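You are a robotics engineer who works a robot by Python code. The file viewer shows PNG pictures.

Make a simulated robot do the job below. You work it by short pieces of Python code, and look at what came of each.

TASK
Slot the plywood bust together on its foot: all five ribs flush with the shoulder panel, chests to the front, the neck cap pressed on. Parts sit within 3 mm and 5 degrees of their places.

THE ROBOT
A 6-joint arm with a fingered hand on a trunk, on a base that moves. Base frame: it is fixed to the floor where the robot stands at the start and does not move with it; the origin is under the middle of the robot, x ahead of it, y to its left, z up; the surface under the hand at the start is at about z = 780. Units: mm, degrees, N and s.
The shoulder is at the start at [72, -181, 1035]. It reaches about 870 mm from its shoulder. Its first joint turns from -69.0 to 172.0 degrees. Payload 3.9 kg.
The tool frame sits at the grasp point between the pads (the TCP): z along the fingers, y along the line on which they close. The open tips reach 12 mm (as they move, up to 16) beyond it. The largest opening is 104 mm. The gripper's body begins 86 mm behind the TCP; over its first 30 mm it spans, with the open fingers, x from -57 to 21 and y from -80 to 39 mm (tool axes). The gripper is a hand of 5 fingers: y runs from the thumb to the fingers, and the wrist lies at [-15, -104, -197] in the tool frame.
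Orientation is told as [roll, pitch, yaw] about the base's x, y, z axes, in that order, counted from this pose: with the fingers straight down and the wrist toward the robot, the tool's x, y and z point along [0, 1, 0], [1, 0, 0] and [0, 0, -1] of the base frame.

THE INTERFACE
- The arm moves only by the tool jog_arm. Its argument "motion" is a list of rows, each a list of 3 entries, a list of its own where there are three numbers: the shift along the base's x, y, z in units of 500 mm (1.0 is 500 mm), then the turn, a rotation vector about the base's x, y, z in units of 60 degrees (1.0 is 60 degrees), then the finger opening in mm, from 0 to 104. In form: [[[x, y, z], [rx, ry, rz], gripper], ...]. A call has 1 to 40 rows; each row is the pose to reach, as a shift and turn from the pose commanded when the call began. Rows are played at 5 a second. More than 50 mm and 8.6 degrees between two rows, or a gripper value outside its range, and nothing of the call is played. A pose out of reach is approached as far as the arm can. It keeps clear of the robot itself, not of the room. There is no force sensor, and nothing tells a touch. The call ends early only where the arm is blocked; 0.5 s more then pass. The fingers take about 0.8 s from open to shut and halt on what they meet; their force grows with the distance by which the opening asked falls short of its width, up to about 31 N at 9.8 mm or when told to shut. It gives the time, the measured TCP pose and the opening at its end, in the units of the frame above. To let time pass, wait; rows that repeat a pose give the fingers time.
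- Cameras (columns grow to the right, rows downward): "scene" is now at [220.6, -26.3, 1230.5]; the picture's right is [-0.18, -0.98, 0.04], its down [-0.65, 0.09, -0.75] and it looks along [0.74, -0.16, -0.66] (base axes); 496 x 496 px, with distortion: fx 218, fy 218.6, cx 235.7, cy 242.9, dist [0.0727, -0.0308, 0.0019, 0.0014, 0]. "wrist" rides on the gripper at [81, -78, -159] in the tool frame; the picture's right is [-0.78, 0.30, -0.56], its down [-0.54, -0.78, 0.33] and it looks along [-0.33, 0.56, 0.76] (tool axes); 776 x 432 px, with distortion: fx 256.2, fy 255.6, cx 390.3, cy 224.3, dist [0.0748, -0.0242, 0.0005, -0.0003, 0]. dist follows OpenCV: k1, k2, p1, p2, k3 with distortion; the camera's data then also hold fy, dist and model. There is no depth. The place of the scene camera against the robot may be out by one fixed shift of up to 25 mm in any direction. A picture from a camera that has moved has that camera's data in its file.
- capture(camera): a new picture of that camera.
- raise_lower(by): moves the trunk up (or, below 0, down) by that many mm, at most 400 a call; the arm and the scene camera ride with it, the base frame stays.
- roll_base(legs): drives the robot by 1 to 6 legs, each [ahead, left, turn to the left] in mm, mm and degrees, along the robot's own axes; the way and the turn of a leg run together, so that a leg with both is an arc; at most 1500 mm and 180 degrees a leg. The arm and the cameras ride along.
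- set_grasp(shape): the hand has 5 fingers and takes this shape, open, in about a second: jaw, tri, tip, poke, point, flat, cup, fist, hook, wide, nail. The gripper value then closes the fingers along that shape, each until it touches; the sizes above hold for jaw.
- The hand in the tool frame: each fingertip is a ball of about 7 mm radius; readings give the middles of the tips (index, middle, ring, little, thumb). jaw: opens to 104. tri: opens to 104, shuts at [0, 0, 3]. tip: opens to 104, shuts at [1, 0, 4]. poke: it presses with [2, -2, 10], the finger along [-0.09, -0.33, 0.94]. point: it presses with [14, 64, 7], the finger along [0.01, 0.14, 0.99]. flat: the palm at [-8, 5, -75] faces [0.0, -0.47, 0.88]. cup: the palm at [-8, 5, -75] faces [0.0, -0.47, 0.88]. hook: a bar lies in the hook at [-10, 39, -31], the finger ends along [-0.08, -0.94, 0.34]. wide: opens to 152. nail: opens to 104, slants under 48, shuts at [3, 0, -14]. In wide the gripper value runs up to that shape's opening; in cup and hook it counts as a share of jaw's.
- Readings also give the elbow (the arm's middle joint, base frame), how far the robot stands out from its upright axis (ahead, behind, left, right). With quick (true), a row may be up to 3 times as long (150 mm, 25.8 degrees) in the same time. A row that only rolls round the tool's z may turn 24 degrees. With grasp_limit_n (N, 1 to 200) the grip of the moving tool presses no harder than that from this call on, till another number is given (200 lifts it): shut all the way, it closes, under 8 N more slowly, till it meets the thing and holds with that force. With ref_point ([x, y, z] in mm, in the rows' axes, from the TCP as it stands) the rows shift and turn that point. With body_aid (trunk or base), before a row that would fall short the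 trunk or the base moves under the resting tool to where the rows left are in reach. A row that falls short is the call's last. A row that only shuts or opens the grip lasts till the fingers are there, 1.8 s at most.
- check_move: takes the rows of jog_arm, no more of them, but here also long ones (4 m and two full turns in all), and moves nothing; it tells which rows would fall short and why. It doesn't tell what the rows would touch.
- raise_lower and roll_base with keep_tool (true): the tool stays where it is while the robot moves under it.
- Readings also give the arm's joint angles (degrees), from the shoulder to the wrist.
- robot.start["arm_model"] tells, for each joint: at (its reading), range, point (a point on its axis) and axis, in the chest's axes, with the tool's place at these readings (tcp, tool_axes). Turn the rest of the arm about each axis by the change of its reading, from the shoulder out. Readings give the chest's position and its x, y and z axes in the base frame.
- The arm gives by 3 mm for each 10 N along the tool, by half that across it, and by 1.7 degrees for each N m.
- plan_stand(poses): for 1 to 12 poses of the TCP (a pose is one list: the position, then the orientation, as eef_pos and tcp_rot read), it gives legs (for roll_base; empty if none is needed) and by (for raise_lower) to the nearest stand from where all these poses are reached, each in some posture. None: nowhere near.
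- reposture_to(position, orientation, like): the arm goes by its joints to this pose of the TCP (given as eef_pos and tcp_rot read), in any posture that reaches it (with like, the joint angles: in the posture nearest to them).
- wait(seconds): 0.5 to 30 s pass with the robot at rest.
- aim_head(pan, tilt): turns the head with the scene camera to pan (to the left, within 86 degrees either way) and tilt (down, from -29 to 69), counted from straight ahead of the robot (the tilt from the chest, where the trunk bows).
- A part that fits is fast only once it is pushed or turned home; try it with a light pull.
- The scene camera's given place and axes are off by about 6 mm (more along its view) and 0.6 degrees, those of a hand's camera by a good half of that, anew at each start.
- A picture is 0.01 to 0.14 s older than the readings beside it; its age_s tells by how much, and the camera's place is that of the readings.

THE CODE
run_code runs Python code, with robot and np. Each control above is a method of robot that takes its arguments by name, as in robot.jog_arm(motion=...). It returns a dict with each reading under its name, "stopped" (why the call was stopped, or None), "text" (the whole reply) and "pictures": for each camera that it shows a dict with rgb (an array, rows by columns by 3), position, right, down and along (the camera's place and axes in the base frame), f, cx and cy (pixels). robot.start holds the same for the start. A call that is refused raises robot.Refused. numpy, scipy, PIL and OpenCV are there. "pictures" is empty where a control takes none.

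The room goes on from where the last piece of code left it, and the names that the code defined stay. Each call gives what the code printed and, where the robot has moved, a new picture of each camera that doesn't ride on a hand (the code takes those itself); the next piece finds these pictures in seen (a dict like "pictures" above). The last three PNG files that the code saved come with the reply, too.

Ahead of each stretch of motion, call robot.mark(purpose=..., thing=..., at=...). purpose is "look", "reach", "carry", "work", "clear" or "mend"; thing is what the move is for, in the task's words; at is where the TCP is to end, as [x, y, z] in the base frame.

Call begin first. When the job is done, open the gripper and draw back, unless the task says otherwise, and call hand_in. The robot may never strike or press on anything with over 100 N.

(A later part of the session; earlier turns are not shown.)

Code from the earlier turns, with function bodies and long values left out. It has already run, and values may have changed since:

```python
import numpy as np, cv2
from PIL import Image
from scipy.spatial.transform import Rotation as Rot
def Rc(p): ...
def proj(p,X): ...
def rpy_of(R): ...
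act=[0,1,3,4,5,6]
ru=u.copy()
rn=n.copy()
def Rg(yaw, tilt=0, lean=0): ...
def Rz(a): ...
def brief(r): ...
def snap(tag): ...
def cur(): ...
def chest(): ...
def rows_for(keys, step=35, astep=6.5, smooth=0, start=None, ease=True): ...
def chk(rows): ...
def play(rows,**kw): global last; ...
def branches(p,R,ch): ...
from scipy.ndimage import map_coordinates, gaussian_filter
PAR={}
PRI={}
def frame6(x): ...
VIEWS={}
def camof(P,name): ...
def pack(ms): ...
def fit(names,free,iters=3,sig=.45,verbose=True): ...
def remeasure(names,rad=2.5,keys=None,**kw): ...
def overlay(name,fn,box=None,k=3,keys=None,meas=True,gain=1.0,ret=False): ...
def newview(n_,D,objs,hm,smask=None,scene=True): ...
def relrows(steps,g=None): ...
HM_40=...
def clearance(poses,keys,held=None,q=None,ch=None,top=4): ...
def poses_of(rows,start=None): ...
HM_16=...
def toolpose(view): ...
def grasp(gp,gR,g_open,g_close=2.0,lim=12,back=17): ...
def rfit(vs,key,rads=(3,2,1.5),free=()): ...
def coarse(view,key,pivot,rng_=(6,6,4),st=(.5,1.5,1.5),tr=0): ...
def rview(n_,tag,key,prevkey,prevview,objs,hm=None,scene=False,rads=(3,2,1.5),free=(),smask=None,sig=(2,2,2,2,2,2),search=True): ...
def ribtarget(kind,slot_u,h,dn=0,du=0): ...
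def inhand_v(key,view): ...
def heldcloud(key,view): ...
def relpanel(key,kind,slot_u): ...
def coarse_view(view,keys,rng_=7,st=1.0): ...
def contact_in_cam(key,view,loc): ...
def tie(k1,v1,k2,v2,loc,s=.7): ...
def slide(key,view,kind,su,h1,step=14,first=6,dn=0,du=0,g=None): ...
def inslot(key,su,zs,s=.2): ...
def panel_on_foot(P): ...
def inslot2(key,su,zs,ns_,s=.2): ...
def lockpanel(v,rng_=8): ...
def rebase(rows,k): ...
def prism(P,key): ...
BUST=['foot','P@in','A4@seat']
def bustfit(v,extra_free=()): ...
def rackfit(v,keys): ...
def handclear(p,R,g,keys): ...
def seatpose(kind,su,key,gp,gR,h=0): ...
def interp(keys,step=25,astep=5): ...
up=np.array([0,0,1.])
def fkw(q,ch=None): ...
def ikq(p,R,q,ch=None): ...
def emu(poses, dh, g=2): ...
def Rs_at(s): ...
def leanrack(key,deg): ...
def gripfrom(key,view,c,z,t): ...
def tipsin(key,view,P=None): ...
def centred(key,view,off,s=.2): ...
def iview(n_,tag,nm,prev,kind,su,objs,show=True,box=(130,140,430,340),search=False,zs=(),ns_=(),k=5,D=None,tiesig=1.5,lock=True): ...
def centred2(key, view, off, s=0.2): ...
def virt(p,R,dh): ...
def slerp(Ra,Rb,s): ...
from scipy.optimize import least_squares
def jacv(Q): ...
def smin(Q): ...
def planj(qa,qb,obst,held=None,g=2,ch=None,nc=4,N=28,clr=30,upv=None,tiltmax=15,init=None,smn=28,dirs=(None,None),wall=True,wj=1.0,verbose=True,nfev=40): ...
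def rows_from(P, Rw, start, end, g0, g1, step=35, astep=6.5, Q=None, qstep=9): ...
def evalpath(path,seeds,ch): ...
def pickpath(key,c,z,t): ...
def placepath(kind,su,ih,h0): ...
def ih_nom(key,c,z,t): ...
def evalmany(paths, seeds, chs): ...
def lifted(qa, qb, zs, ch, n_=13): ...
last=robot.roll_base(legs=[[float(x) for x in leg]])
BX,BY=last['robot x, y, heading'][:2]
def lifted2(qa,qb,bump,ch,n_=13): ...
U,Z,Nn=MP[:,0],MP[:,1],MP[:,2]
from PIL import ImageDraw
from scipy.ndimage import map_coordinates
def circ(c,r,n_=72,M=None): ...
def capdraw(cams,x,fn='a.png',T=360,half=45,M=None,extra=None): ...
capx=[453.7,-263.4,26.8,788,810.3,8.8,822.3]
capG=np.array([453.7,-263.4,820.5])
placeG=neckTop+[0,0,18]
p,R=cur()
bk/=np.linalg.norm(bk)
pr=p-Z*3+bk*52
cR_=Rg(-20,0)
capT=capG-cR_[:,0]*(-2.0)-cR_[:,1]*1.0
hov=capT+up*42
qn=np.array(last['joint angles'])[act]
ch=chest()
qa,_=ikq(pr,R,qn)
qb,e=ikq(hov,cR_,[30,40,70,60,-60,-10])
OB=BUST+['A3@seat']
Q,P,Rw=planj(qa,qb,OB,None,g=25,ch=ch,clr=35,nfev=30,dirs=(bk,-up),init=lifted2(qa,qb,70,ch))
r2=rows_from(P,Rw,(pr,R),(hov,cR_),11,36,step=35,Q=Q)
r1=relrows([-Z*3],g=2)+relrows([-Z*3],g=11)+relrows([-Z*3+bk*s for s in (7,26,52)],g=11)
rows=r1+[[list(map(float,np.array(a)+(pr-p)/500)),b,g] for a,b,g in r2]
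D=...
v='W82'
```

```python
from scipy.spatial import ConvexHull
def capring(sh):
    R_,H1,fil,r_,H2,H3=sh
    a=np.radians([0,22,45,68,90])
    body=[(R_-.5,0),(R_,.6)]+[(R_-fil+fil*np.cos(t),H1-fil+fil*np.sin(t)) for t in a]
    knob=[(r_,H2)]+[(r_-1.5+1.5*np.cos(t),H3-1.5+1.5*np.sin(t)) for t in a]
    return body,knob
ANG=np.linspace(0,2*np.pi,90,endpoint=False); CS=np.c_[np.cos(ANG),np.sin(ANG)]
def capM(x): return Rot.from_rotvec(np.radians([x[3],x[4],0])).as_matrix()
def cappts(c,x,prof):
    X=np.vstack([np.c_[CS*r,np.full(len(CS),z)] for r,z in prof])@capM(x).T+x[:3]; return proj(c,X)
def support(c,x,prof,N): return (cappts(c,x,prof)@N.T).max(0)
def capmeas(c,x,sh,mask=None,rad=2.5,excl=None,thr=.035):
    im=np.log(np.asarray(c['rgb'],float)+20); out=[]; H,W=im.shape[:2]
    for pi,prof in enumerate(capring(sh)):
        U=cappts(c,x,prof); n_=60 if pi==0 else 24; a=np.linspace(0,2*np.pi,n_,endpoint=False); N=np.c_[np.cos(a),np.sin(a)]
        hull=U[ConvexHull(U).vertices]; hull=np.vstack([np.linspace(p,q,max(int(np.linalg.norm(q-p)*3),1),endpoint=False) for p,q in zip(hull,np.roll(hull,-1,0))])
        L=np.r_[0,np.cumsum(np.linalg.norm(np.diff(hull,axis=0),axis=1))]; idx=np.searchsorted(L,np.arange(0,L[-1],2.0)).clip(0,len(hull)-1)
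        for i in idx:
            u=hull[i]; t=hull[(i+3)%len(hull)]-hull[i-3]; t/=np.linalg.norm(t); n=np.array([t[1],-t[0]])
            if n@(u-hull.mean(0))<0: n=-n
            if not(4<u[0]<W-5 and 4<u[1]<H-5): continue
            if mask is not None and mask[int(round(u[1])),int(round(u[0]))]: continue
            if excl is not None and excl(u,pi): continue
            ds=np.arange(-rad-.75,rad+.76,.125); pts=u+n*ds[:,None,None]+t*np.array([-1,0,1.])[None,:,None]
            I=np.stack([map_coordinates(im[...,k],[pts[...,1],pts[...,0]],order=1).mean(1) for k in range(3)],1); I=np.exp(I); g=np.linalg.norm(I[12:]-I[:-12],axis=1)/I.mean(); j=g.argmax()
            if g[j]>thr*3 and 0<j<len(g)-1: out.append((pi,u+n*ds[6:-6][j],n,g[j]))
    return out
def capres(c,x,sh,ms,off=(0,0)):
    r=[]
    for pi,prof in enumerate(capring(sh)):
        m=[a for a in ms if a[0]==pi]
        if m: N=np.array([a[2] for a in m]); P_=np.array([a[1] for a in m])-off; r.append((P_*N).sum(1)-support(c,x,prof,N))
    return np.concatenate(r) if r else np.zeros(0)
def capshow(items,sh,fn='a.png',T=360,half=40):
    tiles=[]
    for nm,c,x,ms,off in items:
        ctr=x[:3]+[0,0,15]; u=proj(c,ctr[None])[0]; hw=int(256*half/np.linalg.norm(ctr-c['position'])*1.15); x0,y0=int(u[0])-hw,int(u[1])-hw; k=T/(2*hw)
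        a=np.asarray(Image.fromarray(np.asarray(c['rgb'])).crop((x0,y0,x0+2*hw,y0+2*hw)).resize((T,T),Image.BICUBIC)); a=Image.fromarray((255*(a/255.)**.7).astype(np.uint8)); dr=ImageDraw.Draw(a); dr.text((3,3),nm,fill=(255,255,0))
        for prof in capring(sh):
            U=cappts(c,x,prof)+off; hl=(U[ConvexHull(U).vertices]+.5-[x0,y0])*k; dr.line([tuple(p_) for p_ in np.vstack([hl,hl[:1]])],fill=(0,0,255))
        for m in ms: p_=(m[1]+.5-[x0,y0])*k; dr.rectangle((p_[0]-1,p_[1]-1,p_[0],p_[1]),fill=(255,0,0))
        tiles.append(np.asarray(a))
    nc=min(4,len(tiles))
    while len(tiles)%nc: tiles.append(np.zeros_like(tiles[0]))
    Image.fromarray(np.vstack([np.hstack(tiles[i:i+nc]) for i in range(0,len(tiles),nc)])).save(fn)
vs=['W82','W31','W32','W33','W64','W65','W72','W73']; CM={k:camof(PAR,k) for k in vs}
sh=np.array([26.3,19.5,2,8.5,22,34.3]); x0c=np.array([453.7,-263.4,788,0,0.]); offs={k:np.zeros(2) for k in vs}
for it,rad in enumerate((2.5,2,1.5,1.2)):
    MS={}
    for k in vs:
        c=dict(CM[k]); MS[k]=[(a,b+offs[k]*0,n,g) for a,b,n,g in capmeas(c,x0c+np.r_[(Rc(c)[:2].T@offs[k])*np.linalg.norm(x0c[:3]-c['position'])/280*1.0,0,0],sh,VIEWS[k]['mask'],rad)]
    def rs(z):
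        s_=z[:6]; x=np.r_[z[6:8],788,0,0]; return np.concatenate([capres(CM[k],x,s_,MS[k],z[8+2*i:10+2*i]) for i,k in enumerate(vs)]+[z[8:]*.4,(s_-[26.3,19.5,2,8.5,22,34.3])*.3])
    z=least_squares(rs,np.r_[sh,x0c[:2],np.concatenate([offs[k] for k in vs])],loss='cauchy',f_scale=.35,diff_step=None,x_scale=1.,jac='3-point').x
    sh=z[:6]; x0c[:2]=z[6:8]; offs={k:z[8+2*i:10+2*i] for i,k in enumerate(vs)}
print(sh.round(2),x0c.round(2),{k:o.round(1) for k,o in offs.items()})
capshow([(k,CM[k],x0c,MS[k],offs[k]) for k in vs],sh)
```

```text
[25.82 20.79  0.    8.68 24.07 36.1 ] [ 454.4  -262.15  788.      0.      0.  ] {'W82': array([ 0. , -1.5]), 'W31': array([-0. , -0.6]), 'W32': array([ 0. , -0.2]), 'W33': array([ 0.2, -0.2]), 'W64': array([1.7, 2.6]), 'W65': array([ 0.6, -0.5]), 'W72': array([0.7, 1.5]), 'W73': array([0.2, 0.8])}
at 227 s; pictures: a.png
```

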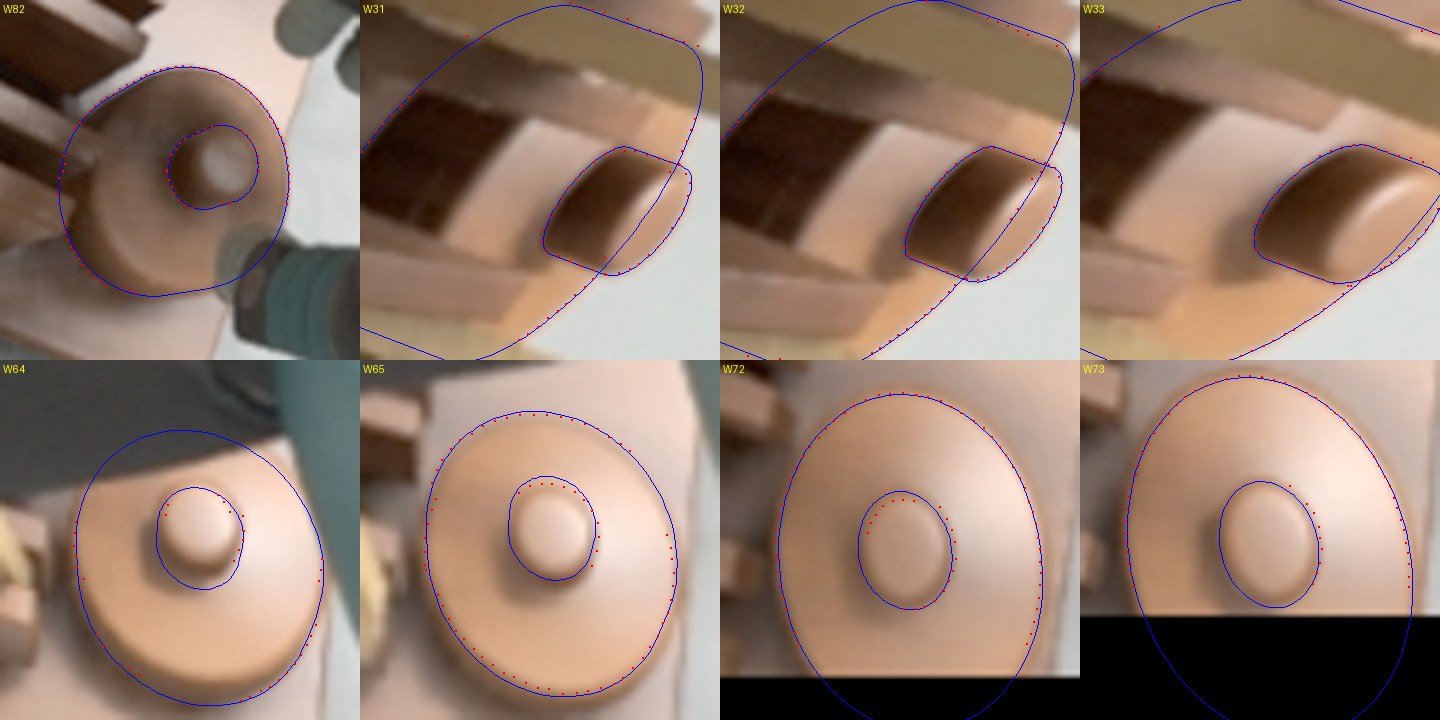

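```python
sh=np.array([26.1,20.8,.8,8.6,24,36]); c=camof(PAR,'W82'); x=x0c.copy()
for rad in (2.5,1.5,1.2):
    ms=capmeas(c,x,sh,VIEWS['W82']['mask'],rad); x[:2]=least_squares(lambda z:capres(c,np.r_[z,788,0,0],sh,ms),x[:2],loss='cauchy',f_scale=.35).x
print(x.round(1)); capRack=x.copy()
pt,Rt=toolpose('W82'); p,R=cur(); knob=np.r_[x[:2],822.4]; kr=p+(knob-pt)
gR=Rg(-20,0); gp=kr+gR[:,0]*2.0-gR[:,1]*1.0; print(gp.round(1),(gR.T@(gp-p)).round(1))
rows=rows_for([(gp+up*16,gR,34)],step=10,ease=False); play(rows); print((gR.T@(gp-cur()[0])).round(1))
D=snap('cap2'); newview(83,D,['rack'],HM_40,scene=False); v='W83'; PAR['v_'+v][:]=PAR['v_W82']; PRI['v_'+v]=(PAR['v_W82'].copy(),np.array([1.5]*3+[.2]*3))
for rad in (3,2,1.5): remeasure([v],rad); fit([v],['v_'+v],2,verbose=rad<2)
c=camof(PAR,v)
for rad in (2.5,1.5,1.2):
    ms=capmeas(c,x,sh,VIEWS[v]['mask'],rad); x[:2]=least_squares(lambda z:capres(c,np.r_[z,788,0,0],sh,ms),x[:2],loss='cauchy',f_scale=.35).x
pt,Rt=toolpose(v); print(x.round(1),(pt-cur()[0]).round(1),'knob in tool',(Rt.T@(np.r_[x[:2],818.4]-pt)).round(1))
capshow([(v,c,x,ms,(0,0))],sh,T=700)
```

```text
[ 455.7 -262.2  788.     0.     0. ]
[ 453.9 -256.9  823. ] [ 4.3 -1.1 36.1]
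{'stopped': None, 'time': 227.5, 'eef_pos': [453.1, -258.5, 838.8], 'tcp_rot': [-0.3, 0.2, -20.0], 'finger_gap': 35.0, 'joint angles': [20.9, 36.3, 0.0, 76.1, 22.3, -62.8, 19.2], 'robot x, y, heading': [-116.9, 220.9, 5.4], 'chest position': [-138.2, 215.3, 1251.6], 'head pan, tilt': [-33.0, 36.0], 'trunk travel left (down, up)': [-356.0, 101.0]}
[ 1.8  0.2 15.8]
{'W83': (195, 0.01)}
[ 455.4 -262.1  788.     0.     0. ] [ 1.9 -2.5 -0.5] knob in tool [-0.8  0.8 19.9]
at 228 s; pictures: scene, a.png
```

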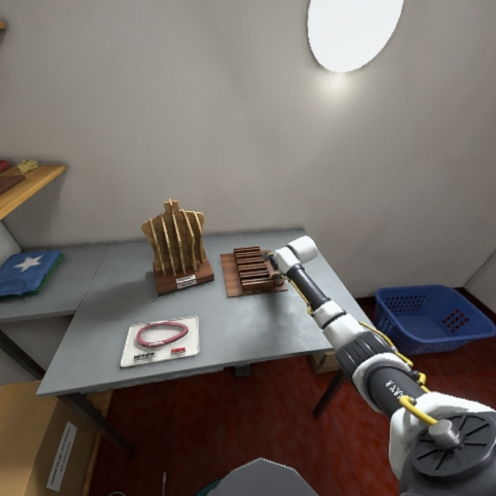

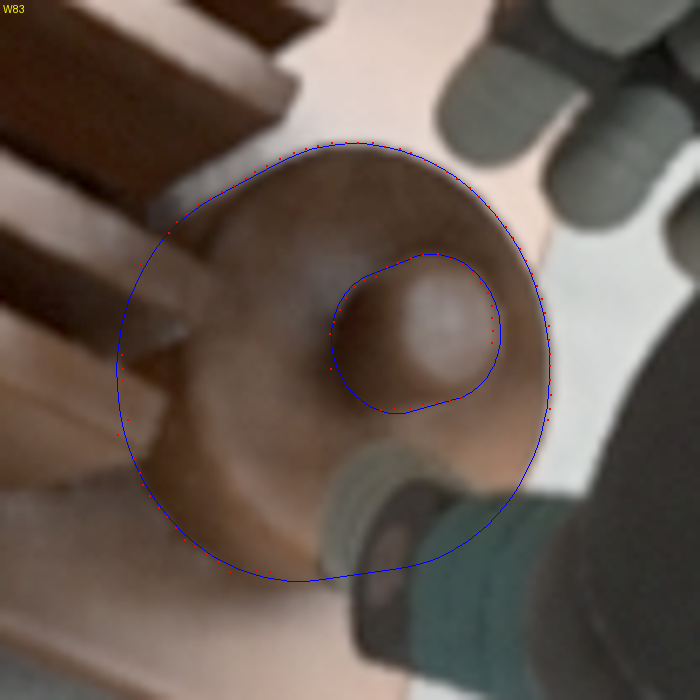

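```python
p,R=cur(); gp=p+R@np.array([1.2,-.2,16.0])
rows=rows_for([(gp,gR,34)],step=9,ease=False); rows.append([rows[-1][0],rows[-1][1],7.0])
play(rows,grasp_limit_n=12); print(last['fingertips'],(gR.T@(gp-cur()[0])).round(1))
D=snap('capGrip'); newview(84,D,['rack'],HM_16,scene=False); v='W84'; PAR['v_'+v][:]=PAR['v_W83']; PRI['v_'+v]=(PAR['v_W83'].copy(),np.array([1.5]*3+[.2]*3))
for rad in (3,2,1.5): remeasure([v],rad); fit([v],['v_'+v],2,verbose=rad<2)
c=camof(PAR,v)
for rad in (2.5,1.5,1.2):
    ms=capmeas(c,x,sh,VIEWS[v]['mask'],rad); x[:2]=least_squares(lambda z:capres(c,np.r_[z,788,0,0],sh,[m for m in ms if m[0]==0]),x[:2],loss='cauchy',f_scale=.35).x
pt,Rt=toolpose(v); print(x.round(1),(pt-cur()[0]).round(1),'knob in tool',(Rt.T@(np.r_[x[:2],818.4]-pt)).round(1))
capshow([(v,c,x,ms,(0,0))],sh,T=700)
```

```text
{'stopped': None, 'time': 229.8, 'eef_pos': [454.3, -259.1, 824.4], 'tcp_rot': [-0.4, -0.4, -20.0], 'finger_gap': 11.1, 'joint angles': [20.5, 35.1, 0.0, 74.1, 21.3, -59.9, 18.9], 'robot x, y, heading': [-116.9, 220.9, 5.4], 'chest position': [-138.4, 215.6, 1251.7], 'head pan, tilt': [-33.0, 36.0], 'trunk travel left (down, up)': [-356.0, 101.0]}
[[6.4, 6.5, 3.6], [-12.1, 13.2, 4.5], [-28.4, 5.4, 0.0], [-42.5, 6.8, -11.3], [1.8, -12.9, 2.2]] [ 1.3 -1.6  1.6]
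{'W84': (187, 0.08)}
[ 455.7 -262.3  788.     0.     0. ] [ 4.5 -3.1  0.1] knob in tool [-1.1 -3.   6.1]
at 230 s; pictures: scene, a.png
```

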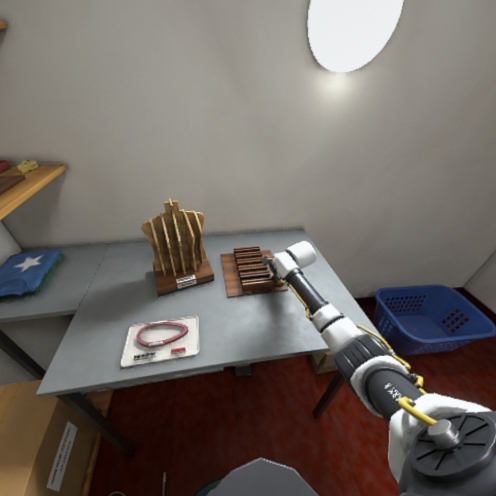

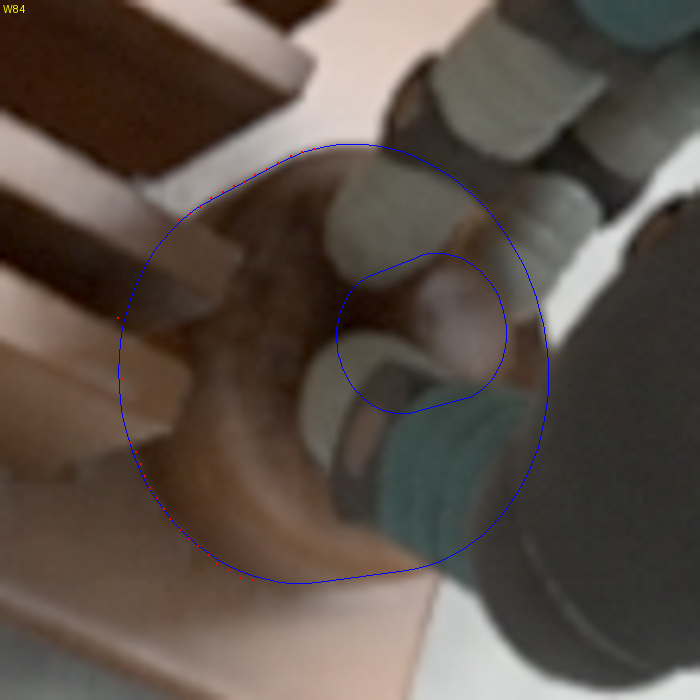

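```python
tiles=[]
for v in ('W83','W84'):
    c=camof(PAR,v); pt,Rt=toolpose(v); x0_,y0_,w=325,225,110; k=6.4
    a=np.asarray(Image.fromarray(np.asarray(c['rgb'])).crop((x0_,y0_,x0_+w,y0_+w)).resize((704,704),Image.BICUBIC)); a=Image.fromarray((255*(a/255.)**.55).astype(np.uint8)); dr=ImageDraw.Draw(a)
    for t in VIEWS[v]['r']['fingertips']:
        X=pt+Rt@np.array(t); d=X-c['position']; d/=np.linalg.norm(d); e1=np.cross(d,[0,0,1.]); e1/=np.linalg.norm(e1); e2=np.cross(d,e1)
        for p_ in (proj(c,X+7*(CS[::2,:1]*e1+CS[::2,1:]*e2))+.5-[x0_,y0_])*k: dr.ellipse((p_[0]-1,p_[1]-1,p_[0]+1,p_[1]+1),fill=(255,255,0))
    for rr,zz,col in ((8.6,812,(0,255,0)),(8.6,823,(255,0,0)),(26,808.5,(0,0,255))):
        for p_ in (proj(c,circ([x[0],x[1],zz],rr))+.5-[x0_,y0_])*k: dr.point(tuple(p_),fill=col)
    tiles.append(np.asarray(a))
Image.fromarray(np.hstack(tiles)).save('a.png')
```

```text
at 230 s; pictures: a.png
```

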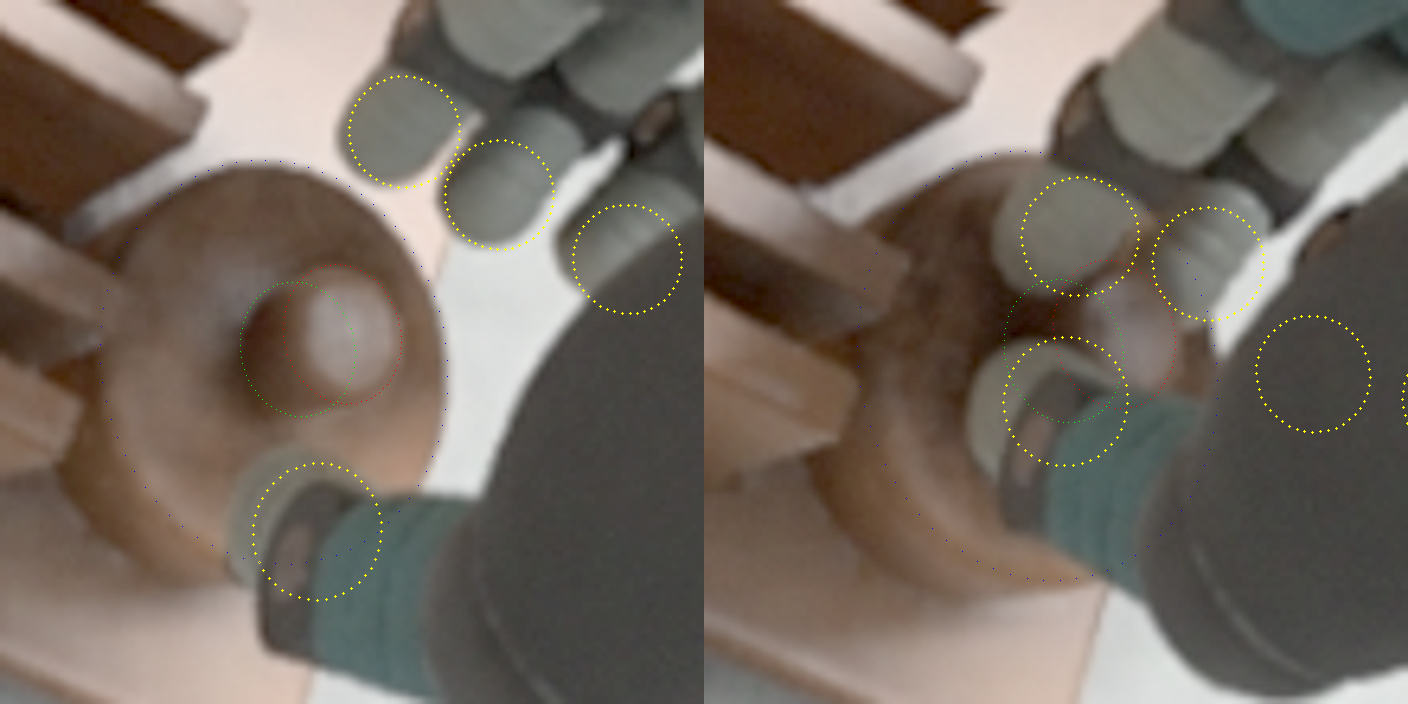

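```python
robot.mark(purpose='mend',thing='neck cap',at=[round(float(a)) for a in gp])
p,R=cur(); tgt=p+R@np.array([-3.3,-.8,1.6])
d=R@np.array([-4.8,-.3,1.0]); rows=relrows([np.zeros(3)],g=25)+relrows([d],g=25)
play(rows); print((R.T@(tgt-cur()[0])).round(1))
D=snap('capRe'); newview(85,D,['rack'],HM_16,scene=False); v='W85'; PAR['v_'+v][:]=PAR['v_W83']; PRI['v_'+v]=(PAR['v_W83'].copy(),np.array([1.]*3+[.2]*3))
for rad in (3,2,1.5): remeasure([v],rad); fit([v],['v_'+v],2,verbose=rad<2)
c=camof(PAR,v)
for rad in (2.5,1.5,1.2):
    ms=capmeas(c,x,sh,VIEWS[v]['mask'],rad); x[:2]=least_squares(lambda z:capres(c,np.r_[z,788,0,0],sh,[m for m in ms if m[0]==0]),x[:2],loss='cauchy',f_scale=.35).x
pt,Rt=toolpose(v); print(x.round(1),(pt-cur()[0]).round(1),'knob in tool',(Rt.T@(np.r_[x[:2],818.4]-pt)).round(1))
capshow([(v,c,x,ms,(0,0))],sh,T=700)
```

```text
{'stopped': None, 'time': 231.4, 'eef_pos': [451.2, -260.9, 823.0], 'tcp_rot': [-0.2, -0.2, -20.0], 'finger_gap': 24.6, 'joint angles': [20.1, 35.6, 0.0, 74.2, 21.8, -59.7, 18.8], 'robot x, y, heading': [-116.9, 220.9, 5.4], 'chest position': [-138.2, 215.3, 1251.7], 'head pan, tilt': [-33.0, 36.0], 'trunk travel left (down, up)': [-356.0, 101.0]}
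[-0.6  1.5  0.2]
{'W85': (160, 0.12)}
[ 456.1 -260.9  788.     0.     0. ] [-3.8 -2.5  0.7] knob in tool [5.3 7.4 5.3]
at 231 s; pictures: scene, a.png
```

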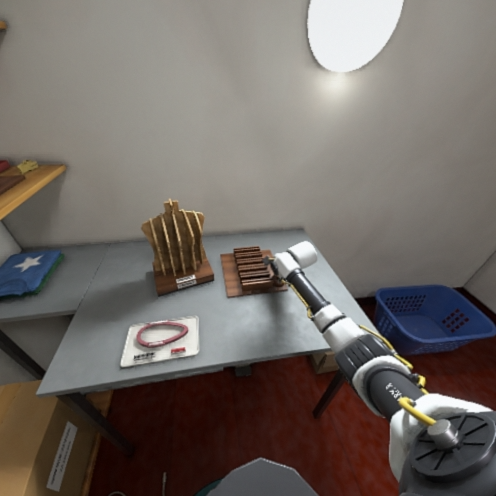

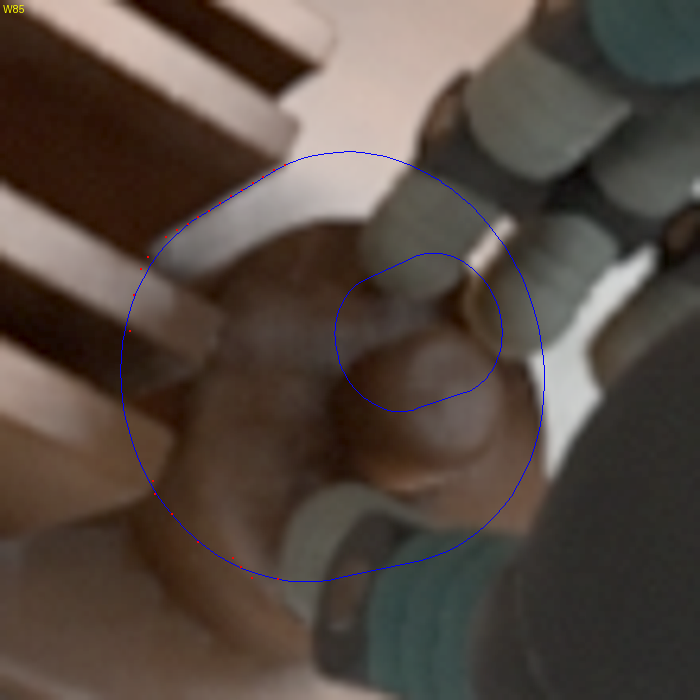

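```python
def capcoarse(c,x,sh,mask,rng_=9,st=1.,rz=0):
    im=np.log(np.asarray(c['rgb'],float)+20); gx=gaussian_filter(im,(.8,.8,0),order=(0,1,0)); gy=gaussian_filter(im,(.8,.8,0),order=(1,0,0)); best=[]; H,W=im.shape[:2]
    a=np.linspace(0,2*np.pi,72,endpoint=False); N=np.c_[np.cos(a),np.sin(a)]; body,knob=capring(sh)
    for dx in np.arange(-rng_,rng_+.01,st):
        for dy in np.arange(-rng_,rng_+.01,st):
            xx=x+[dx,dy,0,0,0]; s=0
            for prof,w in ((body,1),(knob,.5)):
                U=cappts(c,xx,prof); u=U[(U@N.T).argmax(0)]; xi=np.clip(u[:,0].round().astype(int),0,W-1); yi=np.clip(u[:,1].round().astype(int),0,H-1)
                g=np.linalg.norm(gx[yi,xi]*N[:,:1]+gy[yi,xi]*N[:,1:],axis=1); s+=w*(np.minimum(g,.15)*(~mask[yi,xi])).mean()
            best.append((s,dx,dy))
    best.sort(reverse=True); print('cap coarse',np.round(best[0],3)); return x+[best[0][1],best[0][2],0,0,0]
v='W85'; PAR['v_'+v][:]=PAR['v_W83']; c=camof(PAR,v); x=capcoarse(c,capRack.copy(),sh,VIEWS[v]['mask'])
for rad in (2,1.5,1.2):
    ms=capmeas(c,x,sh,VIEWS[v]['mask'],rad); x[:2]=least_squares(lambda z:capres(c,np.r_[z,788,0,0],sh,ms),x[:2],loss='cauchy',f_scale=.35).x
pt,Rt=toolpose(v); print(x.round(1),(pt-cur()[0]).round(1),'knob in tool',(Rt.T@(np.r_[x[:2],818.4]-pt)).round(1),last['fingertips'])
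capshow([(v,c,x,ms,(0,0))],sh,T=700)
```

```text
cap coarse [ 0.051 -6.     8.   ]
[ 449.  -255.1  788.     0.     0. ] [ 1.9 -2.5 -0.5] knob in tool [ 6.4 -6.7  4. ] [[6.0, 19.0, 4.1], [-10.9, 20.6, 2.8], [-27.2, 19.2, 0.4], [-42.2, 21.9, -11.1], [0.1, -20.2, 2.8]]
at 231 s; pictures: a.png
```

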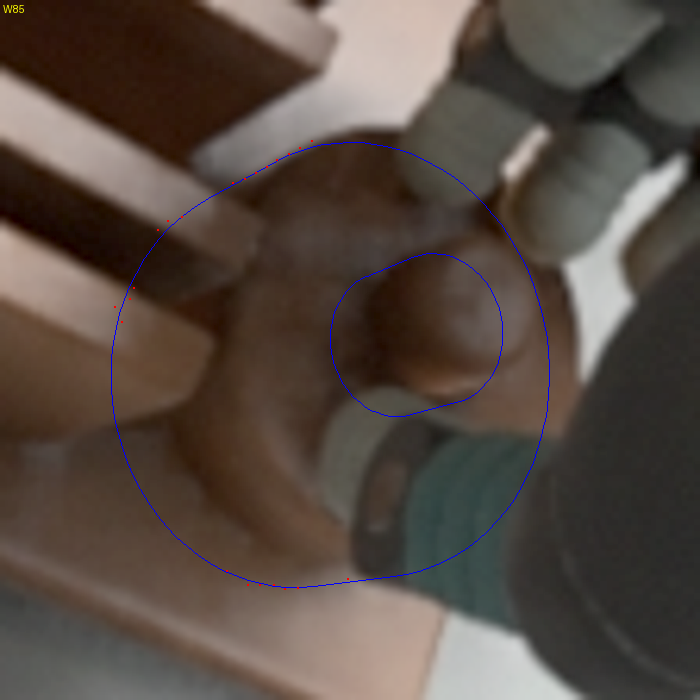

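```python
def cropinfo(c,x,T=700,half=40):
    ctr=x[:3]+[0,0,15]; u=proj(c,ctr[None])[0]; hw=int(256*half/np.linalg.norm(ctr-c['position'])*1.15); return np.array([int(u[0])-hw,int(u[1])-hw]),T/(2*hw)
o2,k2=cropinfo(c,x)
def manfit(c,x,pts,kpts=(),free=(0,1)):
    def rs(z):
        xx=x.copy(); xx[list(free)]=z; out=[]
        for prof,P_ in zip(capring(sh),(pts,kpts)):
            if len(P_):
                eq=ConvexHull(cappts(c,xx,prof)).equations; out.append((np.array(P_)@eq[:,:2].T+eq[:,2]).max(1))
        return np.concatenate(out)
    r=least_squares(rs,x[list(free)],diff_step=None); xx=x.copy(); xx[list(free)]=r.x; print('res',r.fun.round(1)); return xx
T_=lambda L:np.array(L)/k2+o2-.5
x=manfit(c,x,T_([(378,128),(330,137),(280,163),(579,360),(572,305),(577,400),(178,440),(205,500),(260,548)]),T_([(368,310),(430,395),(530,305),(470,238)]))
pt,Rt=toolpose(v); print(x.round(1),'knob in tool',(Rt.T@(np.r_[x[:2],818.4]-pt)).round(1))
capshow([(v,c,x,[],(0,0))],sh,T=700)
```

```text
res [-0.   0.1  0.1 -0.1 -0.3  0.2 -1.4 -0.1  0.4  0.  -0.  -1.  -0.4]
[ 452.  -260.1  788.     0.     0. ] knob in tool [ 2.8 -2.2  4.1]
at 231 s; pictures: a.png
```

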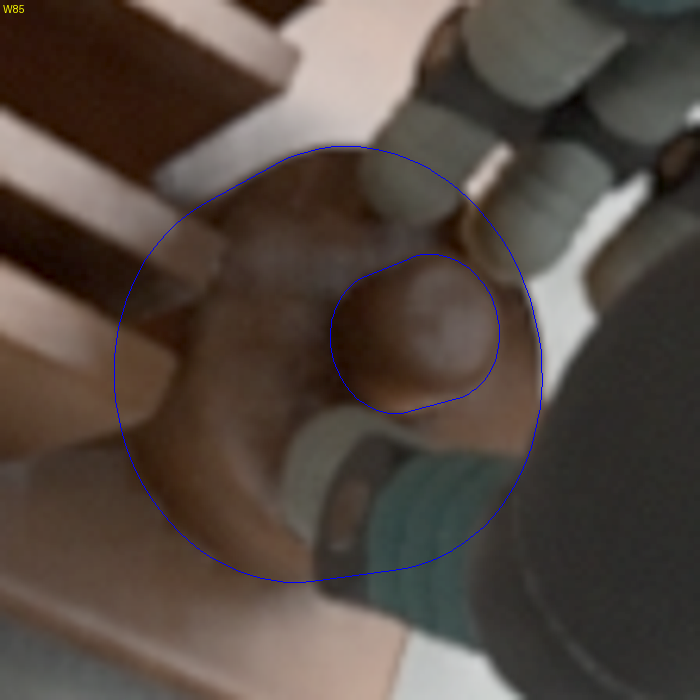

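```python
robot.mark(purpose='reach',thing='neck cap',at=[round(float(a)) for a in cur()[0]])
play(relrows([np.zeros(3)],g=8),grasp_limit_n=12); T=np.array(last['fingertips']); print(T)
A=T[[0,1,4],:2]; cc=np.linalg.solve(2*(A[1:]-A[0]),(A[1:]**2).sum(1)-(A[0]**2).sum()); print(cc.round(1),np.linalg.norm(A[0]-cc).round(1))
D=snap('capGrip2'); newview(86,D,['rack'],HM_16,scene=False); v='W86'; PAR['v_'+v][:]=PAR['v_W83']; c=camof(PAR,v)
capshow([(v,c,x,[],(0,0))],sh,T=700)
```

```text
{'stopped': None, 'time': 233.3, 'eef_pos': [451.3, -261.0, 823.1], 'tcp_rot': [-0.2, -0.4, -20.1], 'finger_gap': 12.9, 'joint angles': [20.1, 35.6, 0.0, 74.1, 21.8, -59.6, 18.8], 'robot x, y, heading': [-116.9, 220.9, 5.4], 'chest position': [-138.5, 215.6, 1251.7], 'head pan, tilt': [-33.0, 36.0], 'trunk travel left (down, up)': [-356.0, 101.0]}
[[  5.3  12.3   3.7]
 [-10.9  14.2   2.2]
 [-27.9   9.4  -0.3]
 [-41.6  10.4 -12.2]
 [ -0.4 -10.9   2.5]]
[-4.1  2.3] 13.7
at 233 s; pictures: scene, a.png
```

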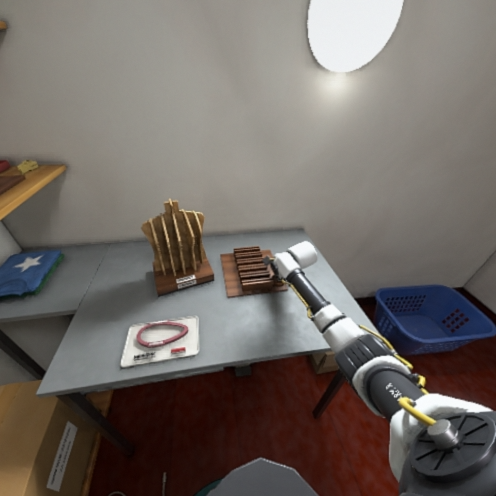

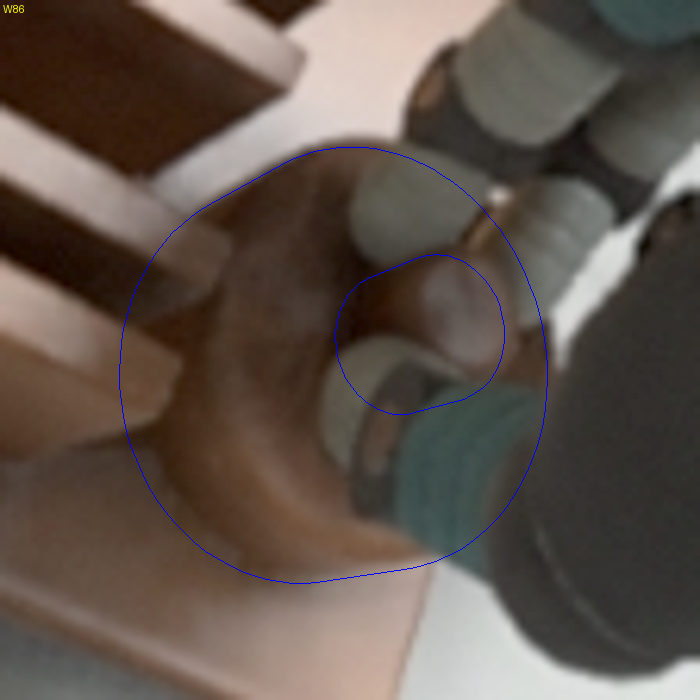

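```python
robot.mark(purpose='carry',thing='neck cap',at=[round(float(a)) for a in placeG])
rows=relrows([up*s for s in (4,14,34,62,90,104)]); chk(rows); play(rows); print(last['fingertips'])
D=snap('capLift'); newview(87,D,['rack'],HM_16,scene=False); v='W87'; PAR['v_'+v][:]=0; c=camof(PAR,v)
def capcam(x,v):
    c=camof(PAR,v); return Rc(c)@(x[:3]-c['position']),Rc(c)@capM(x)[:,2]
def capfrom(ic,v):
    c=camof(PAR,v); a=Rc(c).T@ic[1]; rv=np.cross([0,0,1.],a); rv=np.degrees(rv/np.linalg.norm(rv)*np.arcsin(np.linalg.norm(rv)))
    return np.r_[c['position']+Rc(c).T@ic[0],rv[:2]]
x86=x+[1.2,-1.8,0,0,0]; x87=capfrom(capcam(x86,'W86'),v); print(x87.round(1))
capshow([(v,c,x87,[],(0,0))],sh,T=800)
```

```text
rows 6 min margin 41.6 max dq 3.9 err 0.0 end [ 23.  43.  86.  28. -73.  22.]
every row is in reach
{'stopped': None, 'time': 234.8, 'eef_pos': [451.8, -260.9, 927.4], 'tcp_rot': [-0.4, -0.3, -20.1], 'finger_gap': 12.8, 'joint angles': [22.7, 42.9, 0.0, 86.8, 27.2, -74.2, 22.6], 'robot x, y, heading': [-116.9, 220.9, 5.4], 'chest position': [-138.3, 215.2, 1251.7], 'head pan, tilt': [-33.0, 36.0], 'trunk travel left (down, up)': [-356.0, 101.0]}
[[5.3, 12.3, 3.7], [-11.2, 13.9, 4.0], [-27.9, 9.4, -0.3], [-41.6, 10.4, -12.2], [-0.4, -10.9, 2.5]]
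[ 451.1 -260.8  893.1   -0.1    0.2]
at 235 s; pictures: scene, a.png
```

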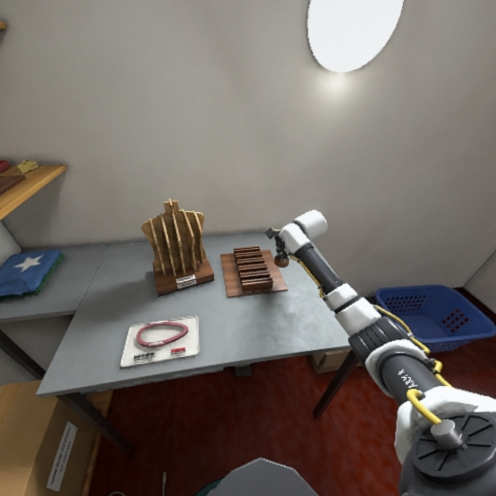

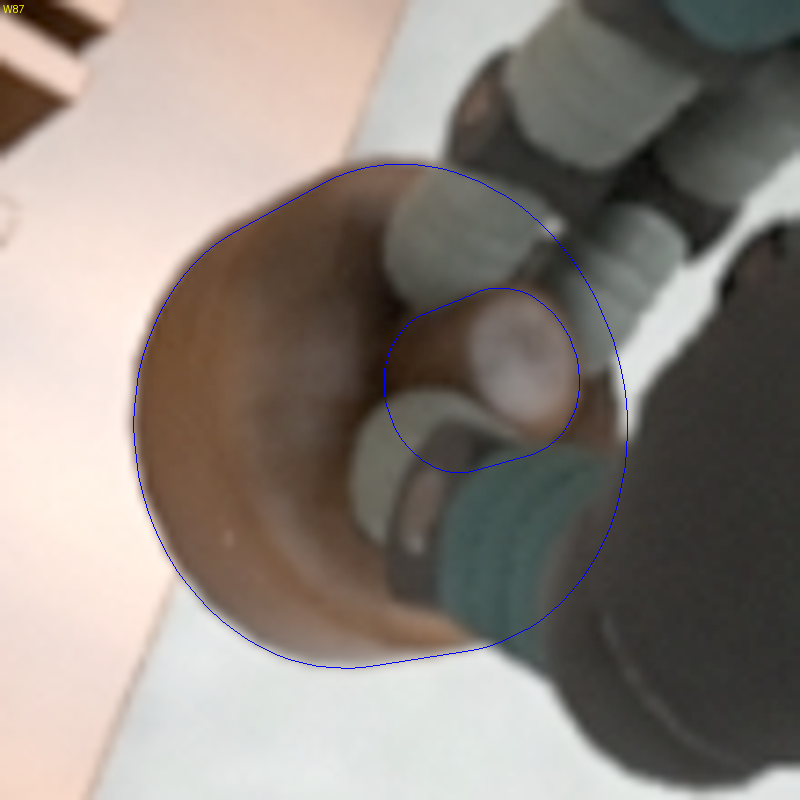

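```python
def blob(c,u0,r=5.5):
    im=np.asarray(c['rgb'],float); u=np.array(u0,float); yy,xx=np.mgrid[:im.shape[0],:im.shape[1]]
    f=im[...,2]/np.maximum(im[...,0],1); 
    for _ in range(6):
        m=(xx-u[0])**2+(yy-u[1])**2<(r+3)**2; b=im[...,2]; lo=np.percentile(b[m],15); hi=np.percentile(b[m],90); w=np.clip((b-lo)/(hi-lo),0,1)*m; w=(w>.5)*m; u=np.array([(w*xx).sum(),(w*yy).sum()])/w.sum()
    return u,np.sqrt(w.sum()/np.pi)
c83=camof(PAR,'W83'); x83=np.array([455.4,-262.1,788,0,0]); k83=proj(c83,(x83[:3]+[0,0,36])[None])[0]; b83,r83=blob(c83,k83); print(k83.round(2),b83.round(2),r83)
c85=camof(PAR,'W85'); k85=proj(c85,(x[:3]+[0,0,36])[None])[0]; print(k85.round(2),blob(c85,k85))
def capfit(v,x0_,sig=(3,3,1.0,6,6),kn=True,show=True,rads=(2.5,1.8,1.3),fn='a.png',T=800,excl=None):
    c=camof(PAR,v); xx=x0_.copy(); kt=lambda z:proj(c,(z[:3]+capM(z)[:,2]*36)[None])[0]
    b,_=blob(c,kt(xx)) if kn else (None,None)
    ex=lambda u,pi:pi==1 or (u[0]>372 and not 274<u[1]<283) or (u[1]>300 and u[0]>366) or (excl is not None and excl(u))
    for rad in rads:
        ms=capmeas(c,xx,sh,None,rad,ex)
        def rs(z):
            out=[capres(c,z,sh,ms)/.3,(z-x0_)/sig*1.0]
            if kn: out.append((b-KB-kt(z))/.25)
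            return np.concatenate(out)
        xx=least_squares(rs,xx,loss='soft_l1',f_scale=1.5,jac='3-point').x
    r=capres(c,xx,sh,ms); pt,Rt=toolpose(v); print('cap',xx.round(1),'n',len(ms),'res %.2f'%np.median(abs(r)),'blob',None if b is None else (b-KB-kt(xx)).round(2),'knob in tool',(Rt.T@(xx[:3]+capM(xx)[:,2]*31-pt)).round(1),'axis in tool',np.degrees(Rt.T@capM(xx)[:,2])[:2].round(1))
    if show: capshow([(v,c,xx,ms+([(0,b)] if kn else []),(0,0))],sh,fn,T=T)
    return xx
KB=b83-k83
x87=capfit('W87',x87)
```

```text
[378.6  276.64] [379.22 276.86] 6.407961869245868
[387.73 274.31] (array([390.67777778, 276.54444444]), np.float64(5.352372348458314))
cap [ 451.2 -258.8  896.9    0.1   -1.3] n 56 res 0.09 blob [-0.24  0.4 ] knob in tool [ 1.4 -1.9 -0.5] axis in tool [-0.9 -0.9]
at 235 s; pictures: a.png
```

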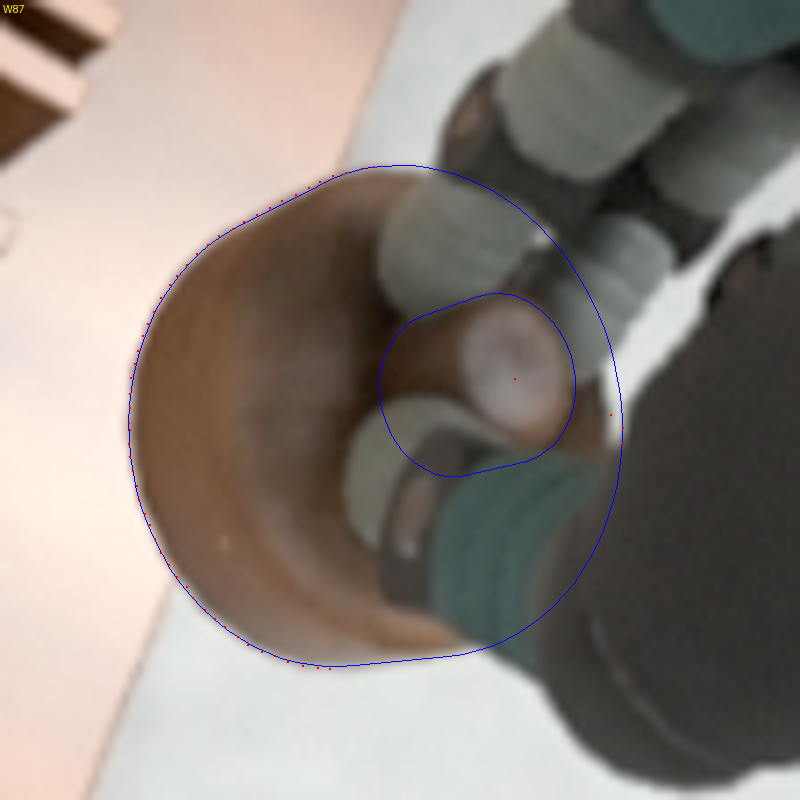

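```python
def capmeas2(c,x,sh,excl,rad=2.5,step=1.5,mincon=.25):
    im=np.asarray(c['rgb'],float).mean(2); out=[]; U=cappts(c,x,capring(sh)[0])
    hull=U[ConvexHull(U).vertices]; hull=np.vstack([np.linspace(p,q,max(int(np.linalg.norm(q-p)*3),1),endpoint=False) for p,q in zip(hull,np.roll(hull,-1,0))])
    L=np.r_[0,np.cumsum(np.linalg.norm(np.diff(hull,axis=0),axis=1))]
    for i in np.searchsorted(L,np.arange(0,L[-1],step)).clip(0,len(hull)-1):
        u=hull[i]; t=hull[(i+3)%len(hull)]-hull[i-3]; t/=np.linalg.norm(t); n=np.array([t[1],-t[0]]); n=n if n@(u-hull.mean(0))>0 else -n
        if excl(u): continue
        ds=np.arange(-rad-2,rad+2.01,.125); pts=u+n*ds[:,None]; I=map_coordinates(im,[pts[:,1],pts[:,0]],order=1)
        g=np.abs(np.log(I[12:]+10)-np.log(I[:-12]+10)); g[:10]=0; g[-10:]=0; j=g.argmax()+6; a,b=I[max(j-14,0)],I[min(j+14,len(I)-1)]
        if abs(np.log((a+10)/(b+10)))<mincon: continue
        seg=I[max(j-14,0):j+15]; cr=np.where(np.diff(np.sign(seg-(a+b)/2))!=0)[0]
        if len(cr): out.append((0,u+n*(ds[max(j-14,0)+cr[0]]+.06),n,np.sign(b-a)))
    return out
def capfit(v,x0_,sig=(3,3,.4,3,3),show=True,rads=(2.5,1.5),fn='a.png',T=800,excl=None,ex0=None,kn=True):
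    c=camof(PAR,v); xx=x0_.copy(); kt=lambda z:proj(c,(z[:3]+capM(z)[:,2]*36)[None])[0]; b=blob(c,kt(xx))[0]
    ex=ex0 or (lambda u:(u[0]>376 and not 279.5<u[1]<285) or (u[1]>300 and u[0]>378) or (excl is not None and excl(u)))
    bias=0.
    for rad in rads:
        ms=capmeas2(c,xx,sh,ex,rad); w=np.array([2.5 if m[1][0]>395 else 1 for m in ms]); sg=np.array([m[3] for m in ms])
        def rs(z): return np.concatenate([(capres(c,z[:5],sh,ms)-z[5])*w/.4,(z[:5]-x0_)/sig,[z[5]/.6],(b-KB-kt(z[:5]))/(1.0 if kn else 100)])
        z=least_squares(rs,np.r_[xx,bias],loss='soft_l1',f_scale=1.5,jac='3-point').x; xx,bias=z[:5],z[5]
    r=capres(c,xx,sh,ms)-bias; pt,Rt=toolpose(v); print('cap',xx.round(1),'n',len(ms),'res %.2f bias %.2f'%(np.median(abs(r)),bias),'blob',(b-KB-kt(xx)).round(2),'knob in tool',(Rt.T@(xx[:3]+capM(xx)[:,2]*31-pt)).round(1),'axis in tool',np.degrees(Rt.T@capM(xx)[:,2])[:2].round(1))
    if show: capshow([(v,c,xx,ms+[(0,b)],(0,0))],sh,fn,T=T)
    return xx
x87=capfit('W87',capfrom(capcam(x86,'W86'),'W87'))
```

```text
cap [ 452.  -261.2  893.1   -0.1   -0.2] n 81 res 0.07 bias 0.73 blob [0.16 0.95] knob in tool [-0.1  0.1  3.3] axis in tool [-0.4  0.1]
at 235 s; pictures: a.png
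```

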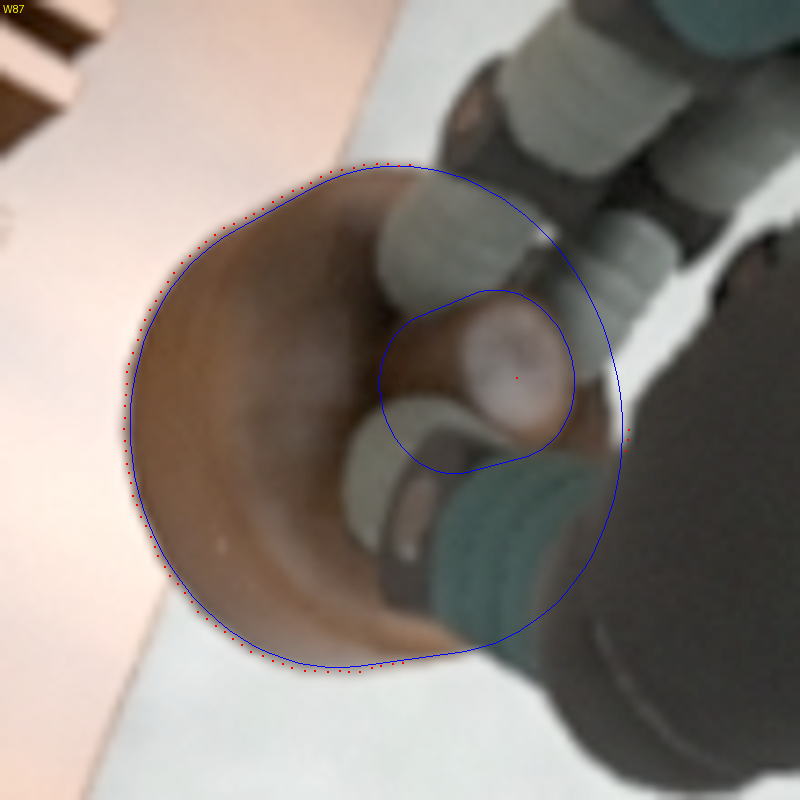

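```python
pt,Rt=toolpose('W87'); capIH=(Rt.T@(x87[:3]-pt),Rt.T@capM(x87)[:,2]); print(capIH)
oP,MP=frame6(PAR['P@in']); U,Z,Nn=MP[:,0],MP[:,1],MP[:,2]; neckTop=oP+Z*279.8
def captool(h,yaw,ih=None,d=(0,0,0)):
    ih=ih or capIH; R=Rg(yaw,0); a=R@ih[1]; rv=np.cross(a,Z); R=Rot.from_rotvec(rv).as_matrix()@R
    return neckTop+Z*h+np.array(d)-R@ih[0],R
hd0=last['robot x, y, heading'][2]; b0=np.array([BX,BY,0.]); bT=b0+rn*65+ru*20; hdT=hd0+1.5
ph,Rh=captool(32,-6); pv=b0+Rz(hd0-hdT)@(ph-bT); Rv=Rz(hd0-hdT)@Rh; print(ph.round(1),pv.round(1))
qn=np.array(last['joint angles'])[act]; ch=chest()
for q in branches(pv,Rv,ch): print(q.round(0),smin(q).round(0))
qb,e=ikq(pv,Rv,[75,0,60,0,-100,0]); print(qb.round(0),e)
held=np.vstack([circ([0,0,z],26,24) for z in (0,20)]+[[[0,0,0]]]); held=held*[1,1,-1]+capIH[0]
Q,P,Rw=planj(qn,qb,BUST,held,g=12,upv=capIH[1],tiltmax=6,dirs=(up,None),clr=35,nfev=30,init=lifted(qn,qb,[0,.4,.75,.95,1.02,1],ch))
for i in range(0,120,17): print(Q[i].round(0),P[i].round(0),np.round(rpy_of(Rw[i])),smin(Q[i]).round(0))
rows=rows_from(P,Rw,cur(),(pv,Rv),8,8,step=35,Q=Q); chk(rows); clearance(poses_of(rows),BUST,held,top=4)
```

```text
(array([ 0.05259119,  0.04996521, 34.25239828]), array([-0.00620486,  0.00108672, -0.99998016]))
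[ 666.4   60.2 1185.2] [ 594.    43.4 1185.2]
[ 76.  -1.  58.  -9. -95.  10.] [-80.]
[ 76.  -1.  58.  -9. -95.  10.] 2.2300062155716536e-13
cost 278 len 427 clear 42 smin 73 margin 17
[ 23.  43.  87.  27. -74.  23.] [ 450. -259.  931.] [ -1.  -0. -20.] [-74.]
[ 28.  41.  88.  25. -81.  20.] [ 459. -245.  964.] [ -2.   0. -19.] [-73.]
[ 36.  34.  87.  20. -88.  17.] [ 481. -208.  999.] [ -2.   0. -18.] [-79.]
[ 45.  26.  85.  13. -93.  14.] [ 507. -162. 1035.] [ -1.   0. -16.] [-87.]
[ 53.  19.  81.   6. -96.  11.] [ 532. -113. 1071.] [ -0.   0. -14.] [-93.]
[ 61.  11.  75.   0. -98.   9.] [ 555.  -62. 1109.] [ -0.  -0. -12.] [-95.]
[ 68.   5.  68.  -5. -97.   9.] [ 575.  -10. 1147.] [ -0.  -1. -10.] [-91.]
[ 76.  -1.  58.  -9. -95.  10.] [ 594.   43. 1185.] [-0. -1. -8.] [-80.]
rows 15 min margin 17.4 max dq 5.3 err 0.0 end [ 76.  -1.  58.  -9. -95.  10.]
every row is in reach
joint margin 17 [('A3@seat', (42.4, 'held', 13)), ('P@in', (52.1, 'held', 13)), ('A2@seat', (61.6, 'held', 10)), ('A1@seat', (64.6, 'held', 11))] q [ 76.  -1.  58.  -9. -95.  10.]
at 235 s; pictures: scene
```

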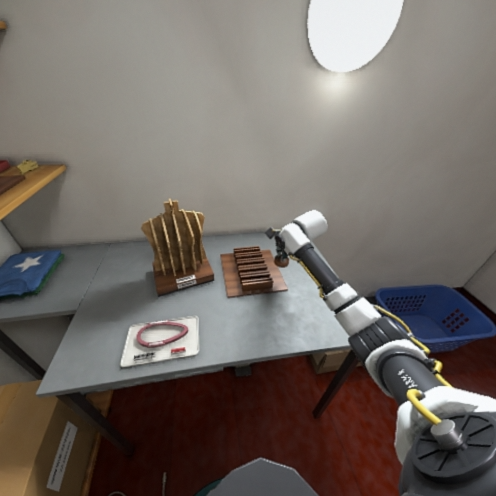

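```python
play(rows); D88=snap('capFront')
th=np.radians(hdT-hd0); dloc=(Rz(-hd0)@(bT-b0))[:2]; A_=np.array([[np.sin(th),-(1-np.cos(th))],[1-np.cos(th),np.sin(th)]])/th; leg=[float(a) for a in np.linalg.solve(A_,dloc).round(1)]+[1.5]; print(leg)
if cur()[0][2]>1175 and 10<last['finger_gap']<16:
    last=robot.roll_base(legs=[leg]); brief(last); BX,BY=last['robot x, y, heading'][:2]
D=snap('capHov'); print(last['fingertips'])
Image.fromarray(np.vstack([D88['W']['rgb'],D['W']['rgb']])).save('a.png')
```

```text
{'stopped': None, 'time': 238.3, 'eef_pos': [595.4, 42.6, 1180.4], 'tcp_rot': [-0.1, -1.3, -7.3], 'finger_gap': 11.3, 'joint angles': [74.9, -0.9, 0.0, 59.9, -8.8, -95.3, 9.6], 'robot x, y, heading': [-116.9, 220.9, 5.4], 'chest position': [-136.0, 217.2, 1252.0], 'head pan, tilt': [-33.0, 36.0], 'trunk travel left (down, up)': [-356.0, 101.0]}
[67.4, -9.2, 1.5]
{'stopped': None, 'time': 240.1, 'eef_pos': [670.5, 60.6, 1180.7], 'tcp_rot': [-0.2, -1.5, -5.8], 'finger_gap': 12.4, 'joint angles': [74.9, -0.8, 0.0, 60.0, -8.8, -95.4, 9.6], 'robot x, y, heading': [-46.8, 221.1, 7.1], 'chest position': [-65.2, 214.9, 1252.5], 'head pan, tilt': [-33.0, 36.0], 'trunk travel left (down, up)': [-356.0, 101.0]}
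[[5.3, 12.3, 3.7], [-11.0, 14.3, 2.1], [-27.9, 9.4, -0.3], [-41.6, 10.4, -12.2], [0.4, -11.9, 1.9]]
at 240 s; pictures: scene, a.png
```

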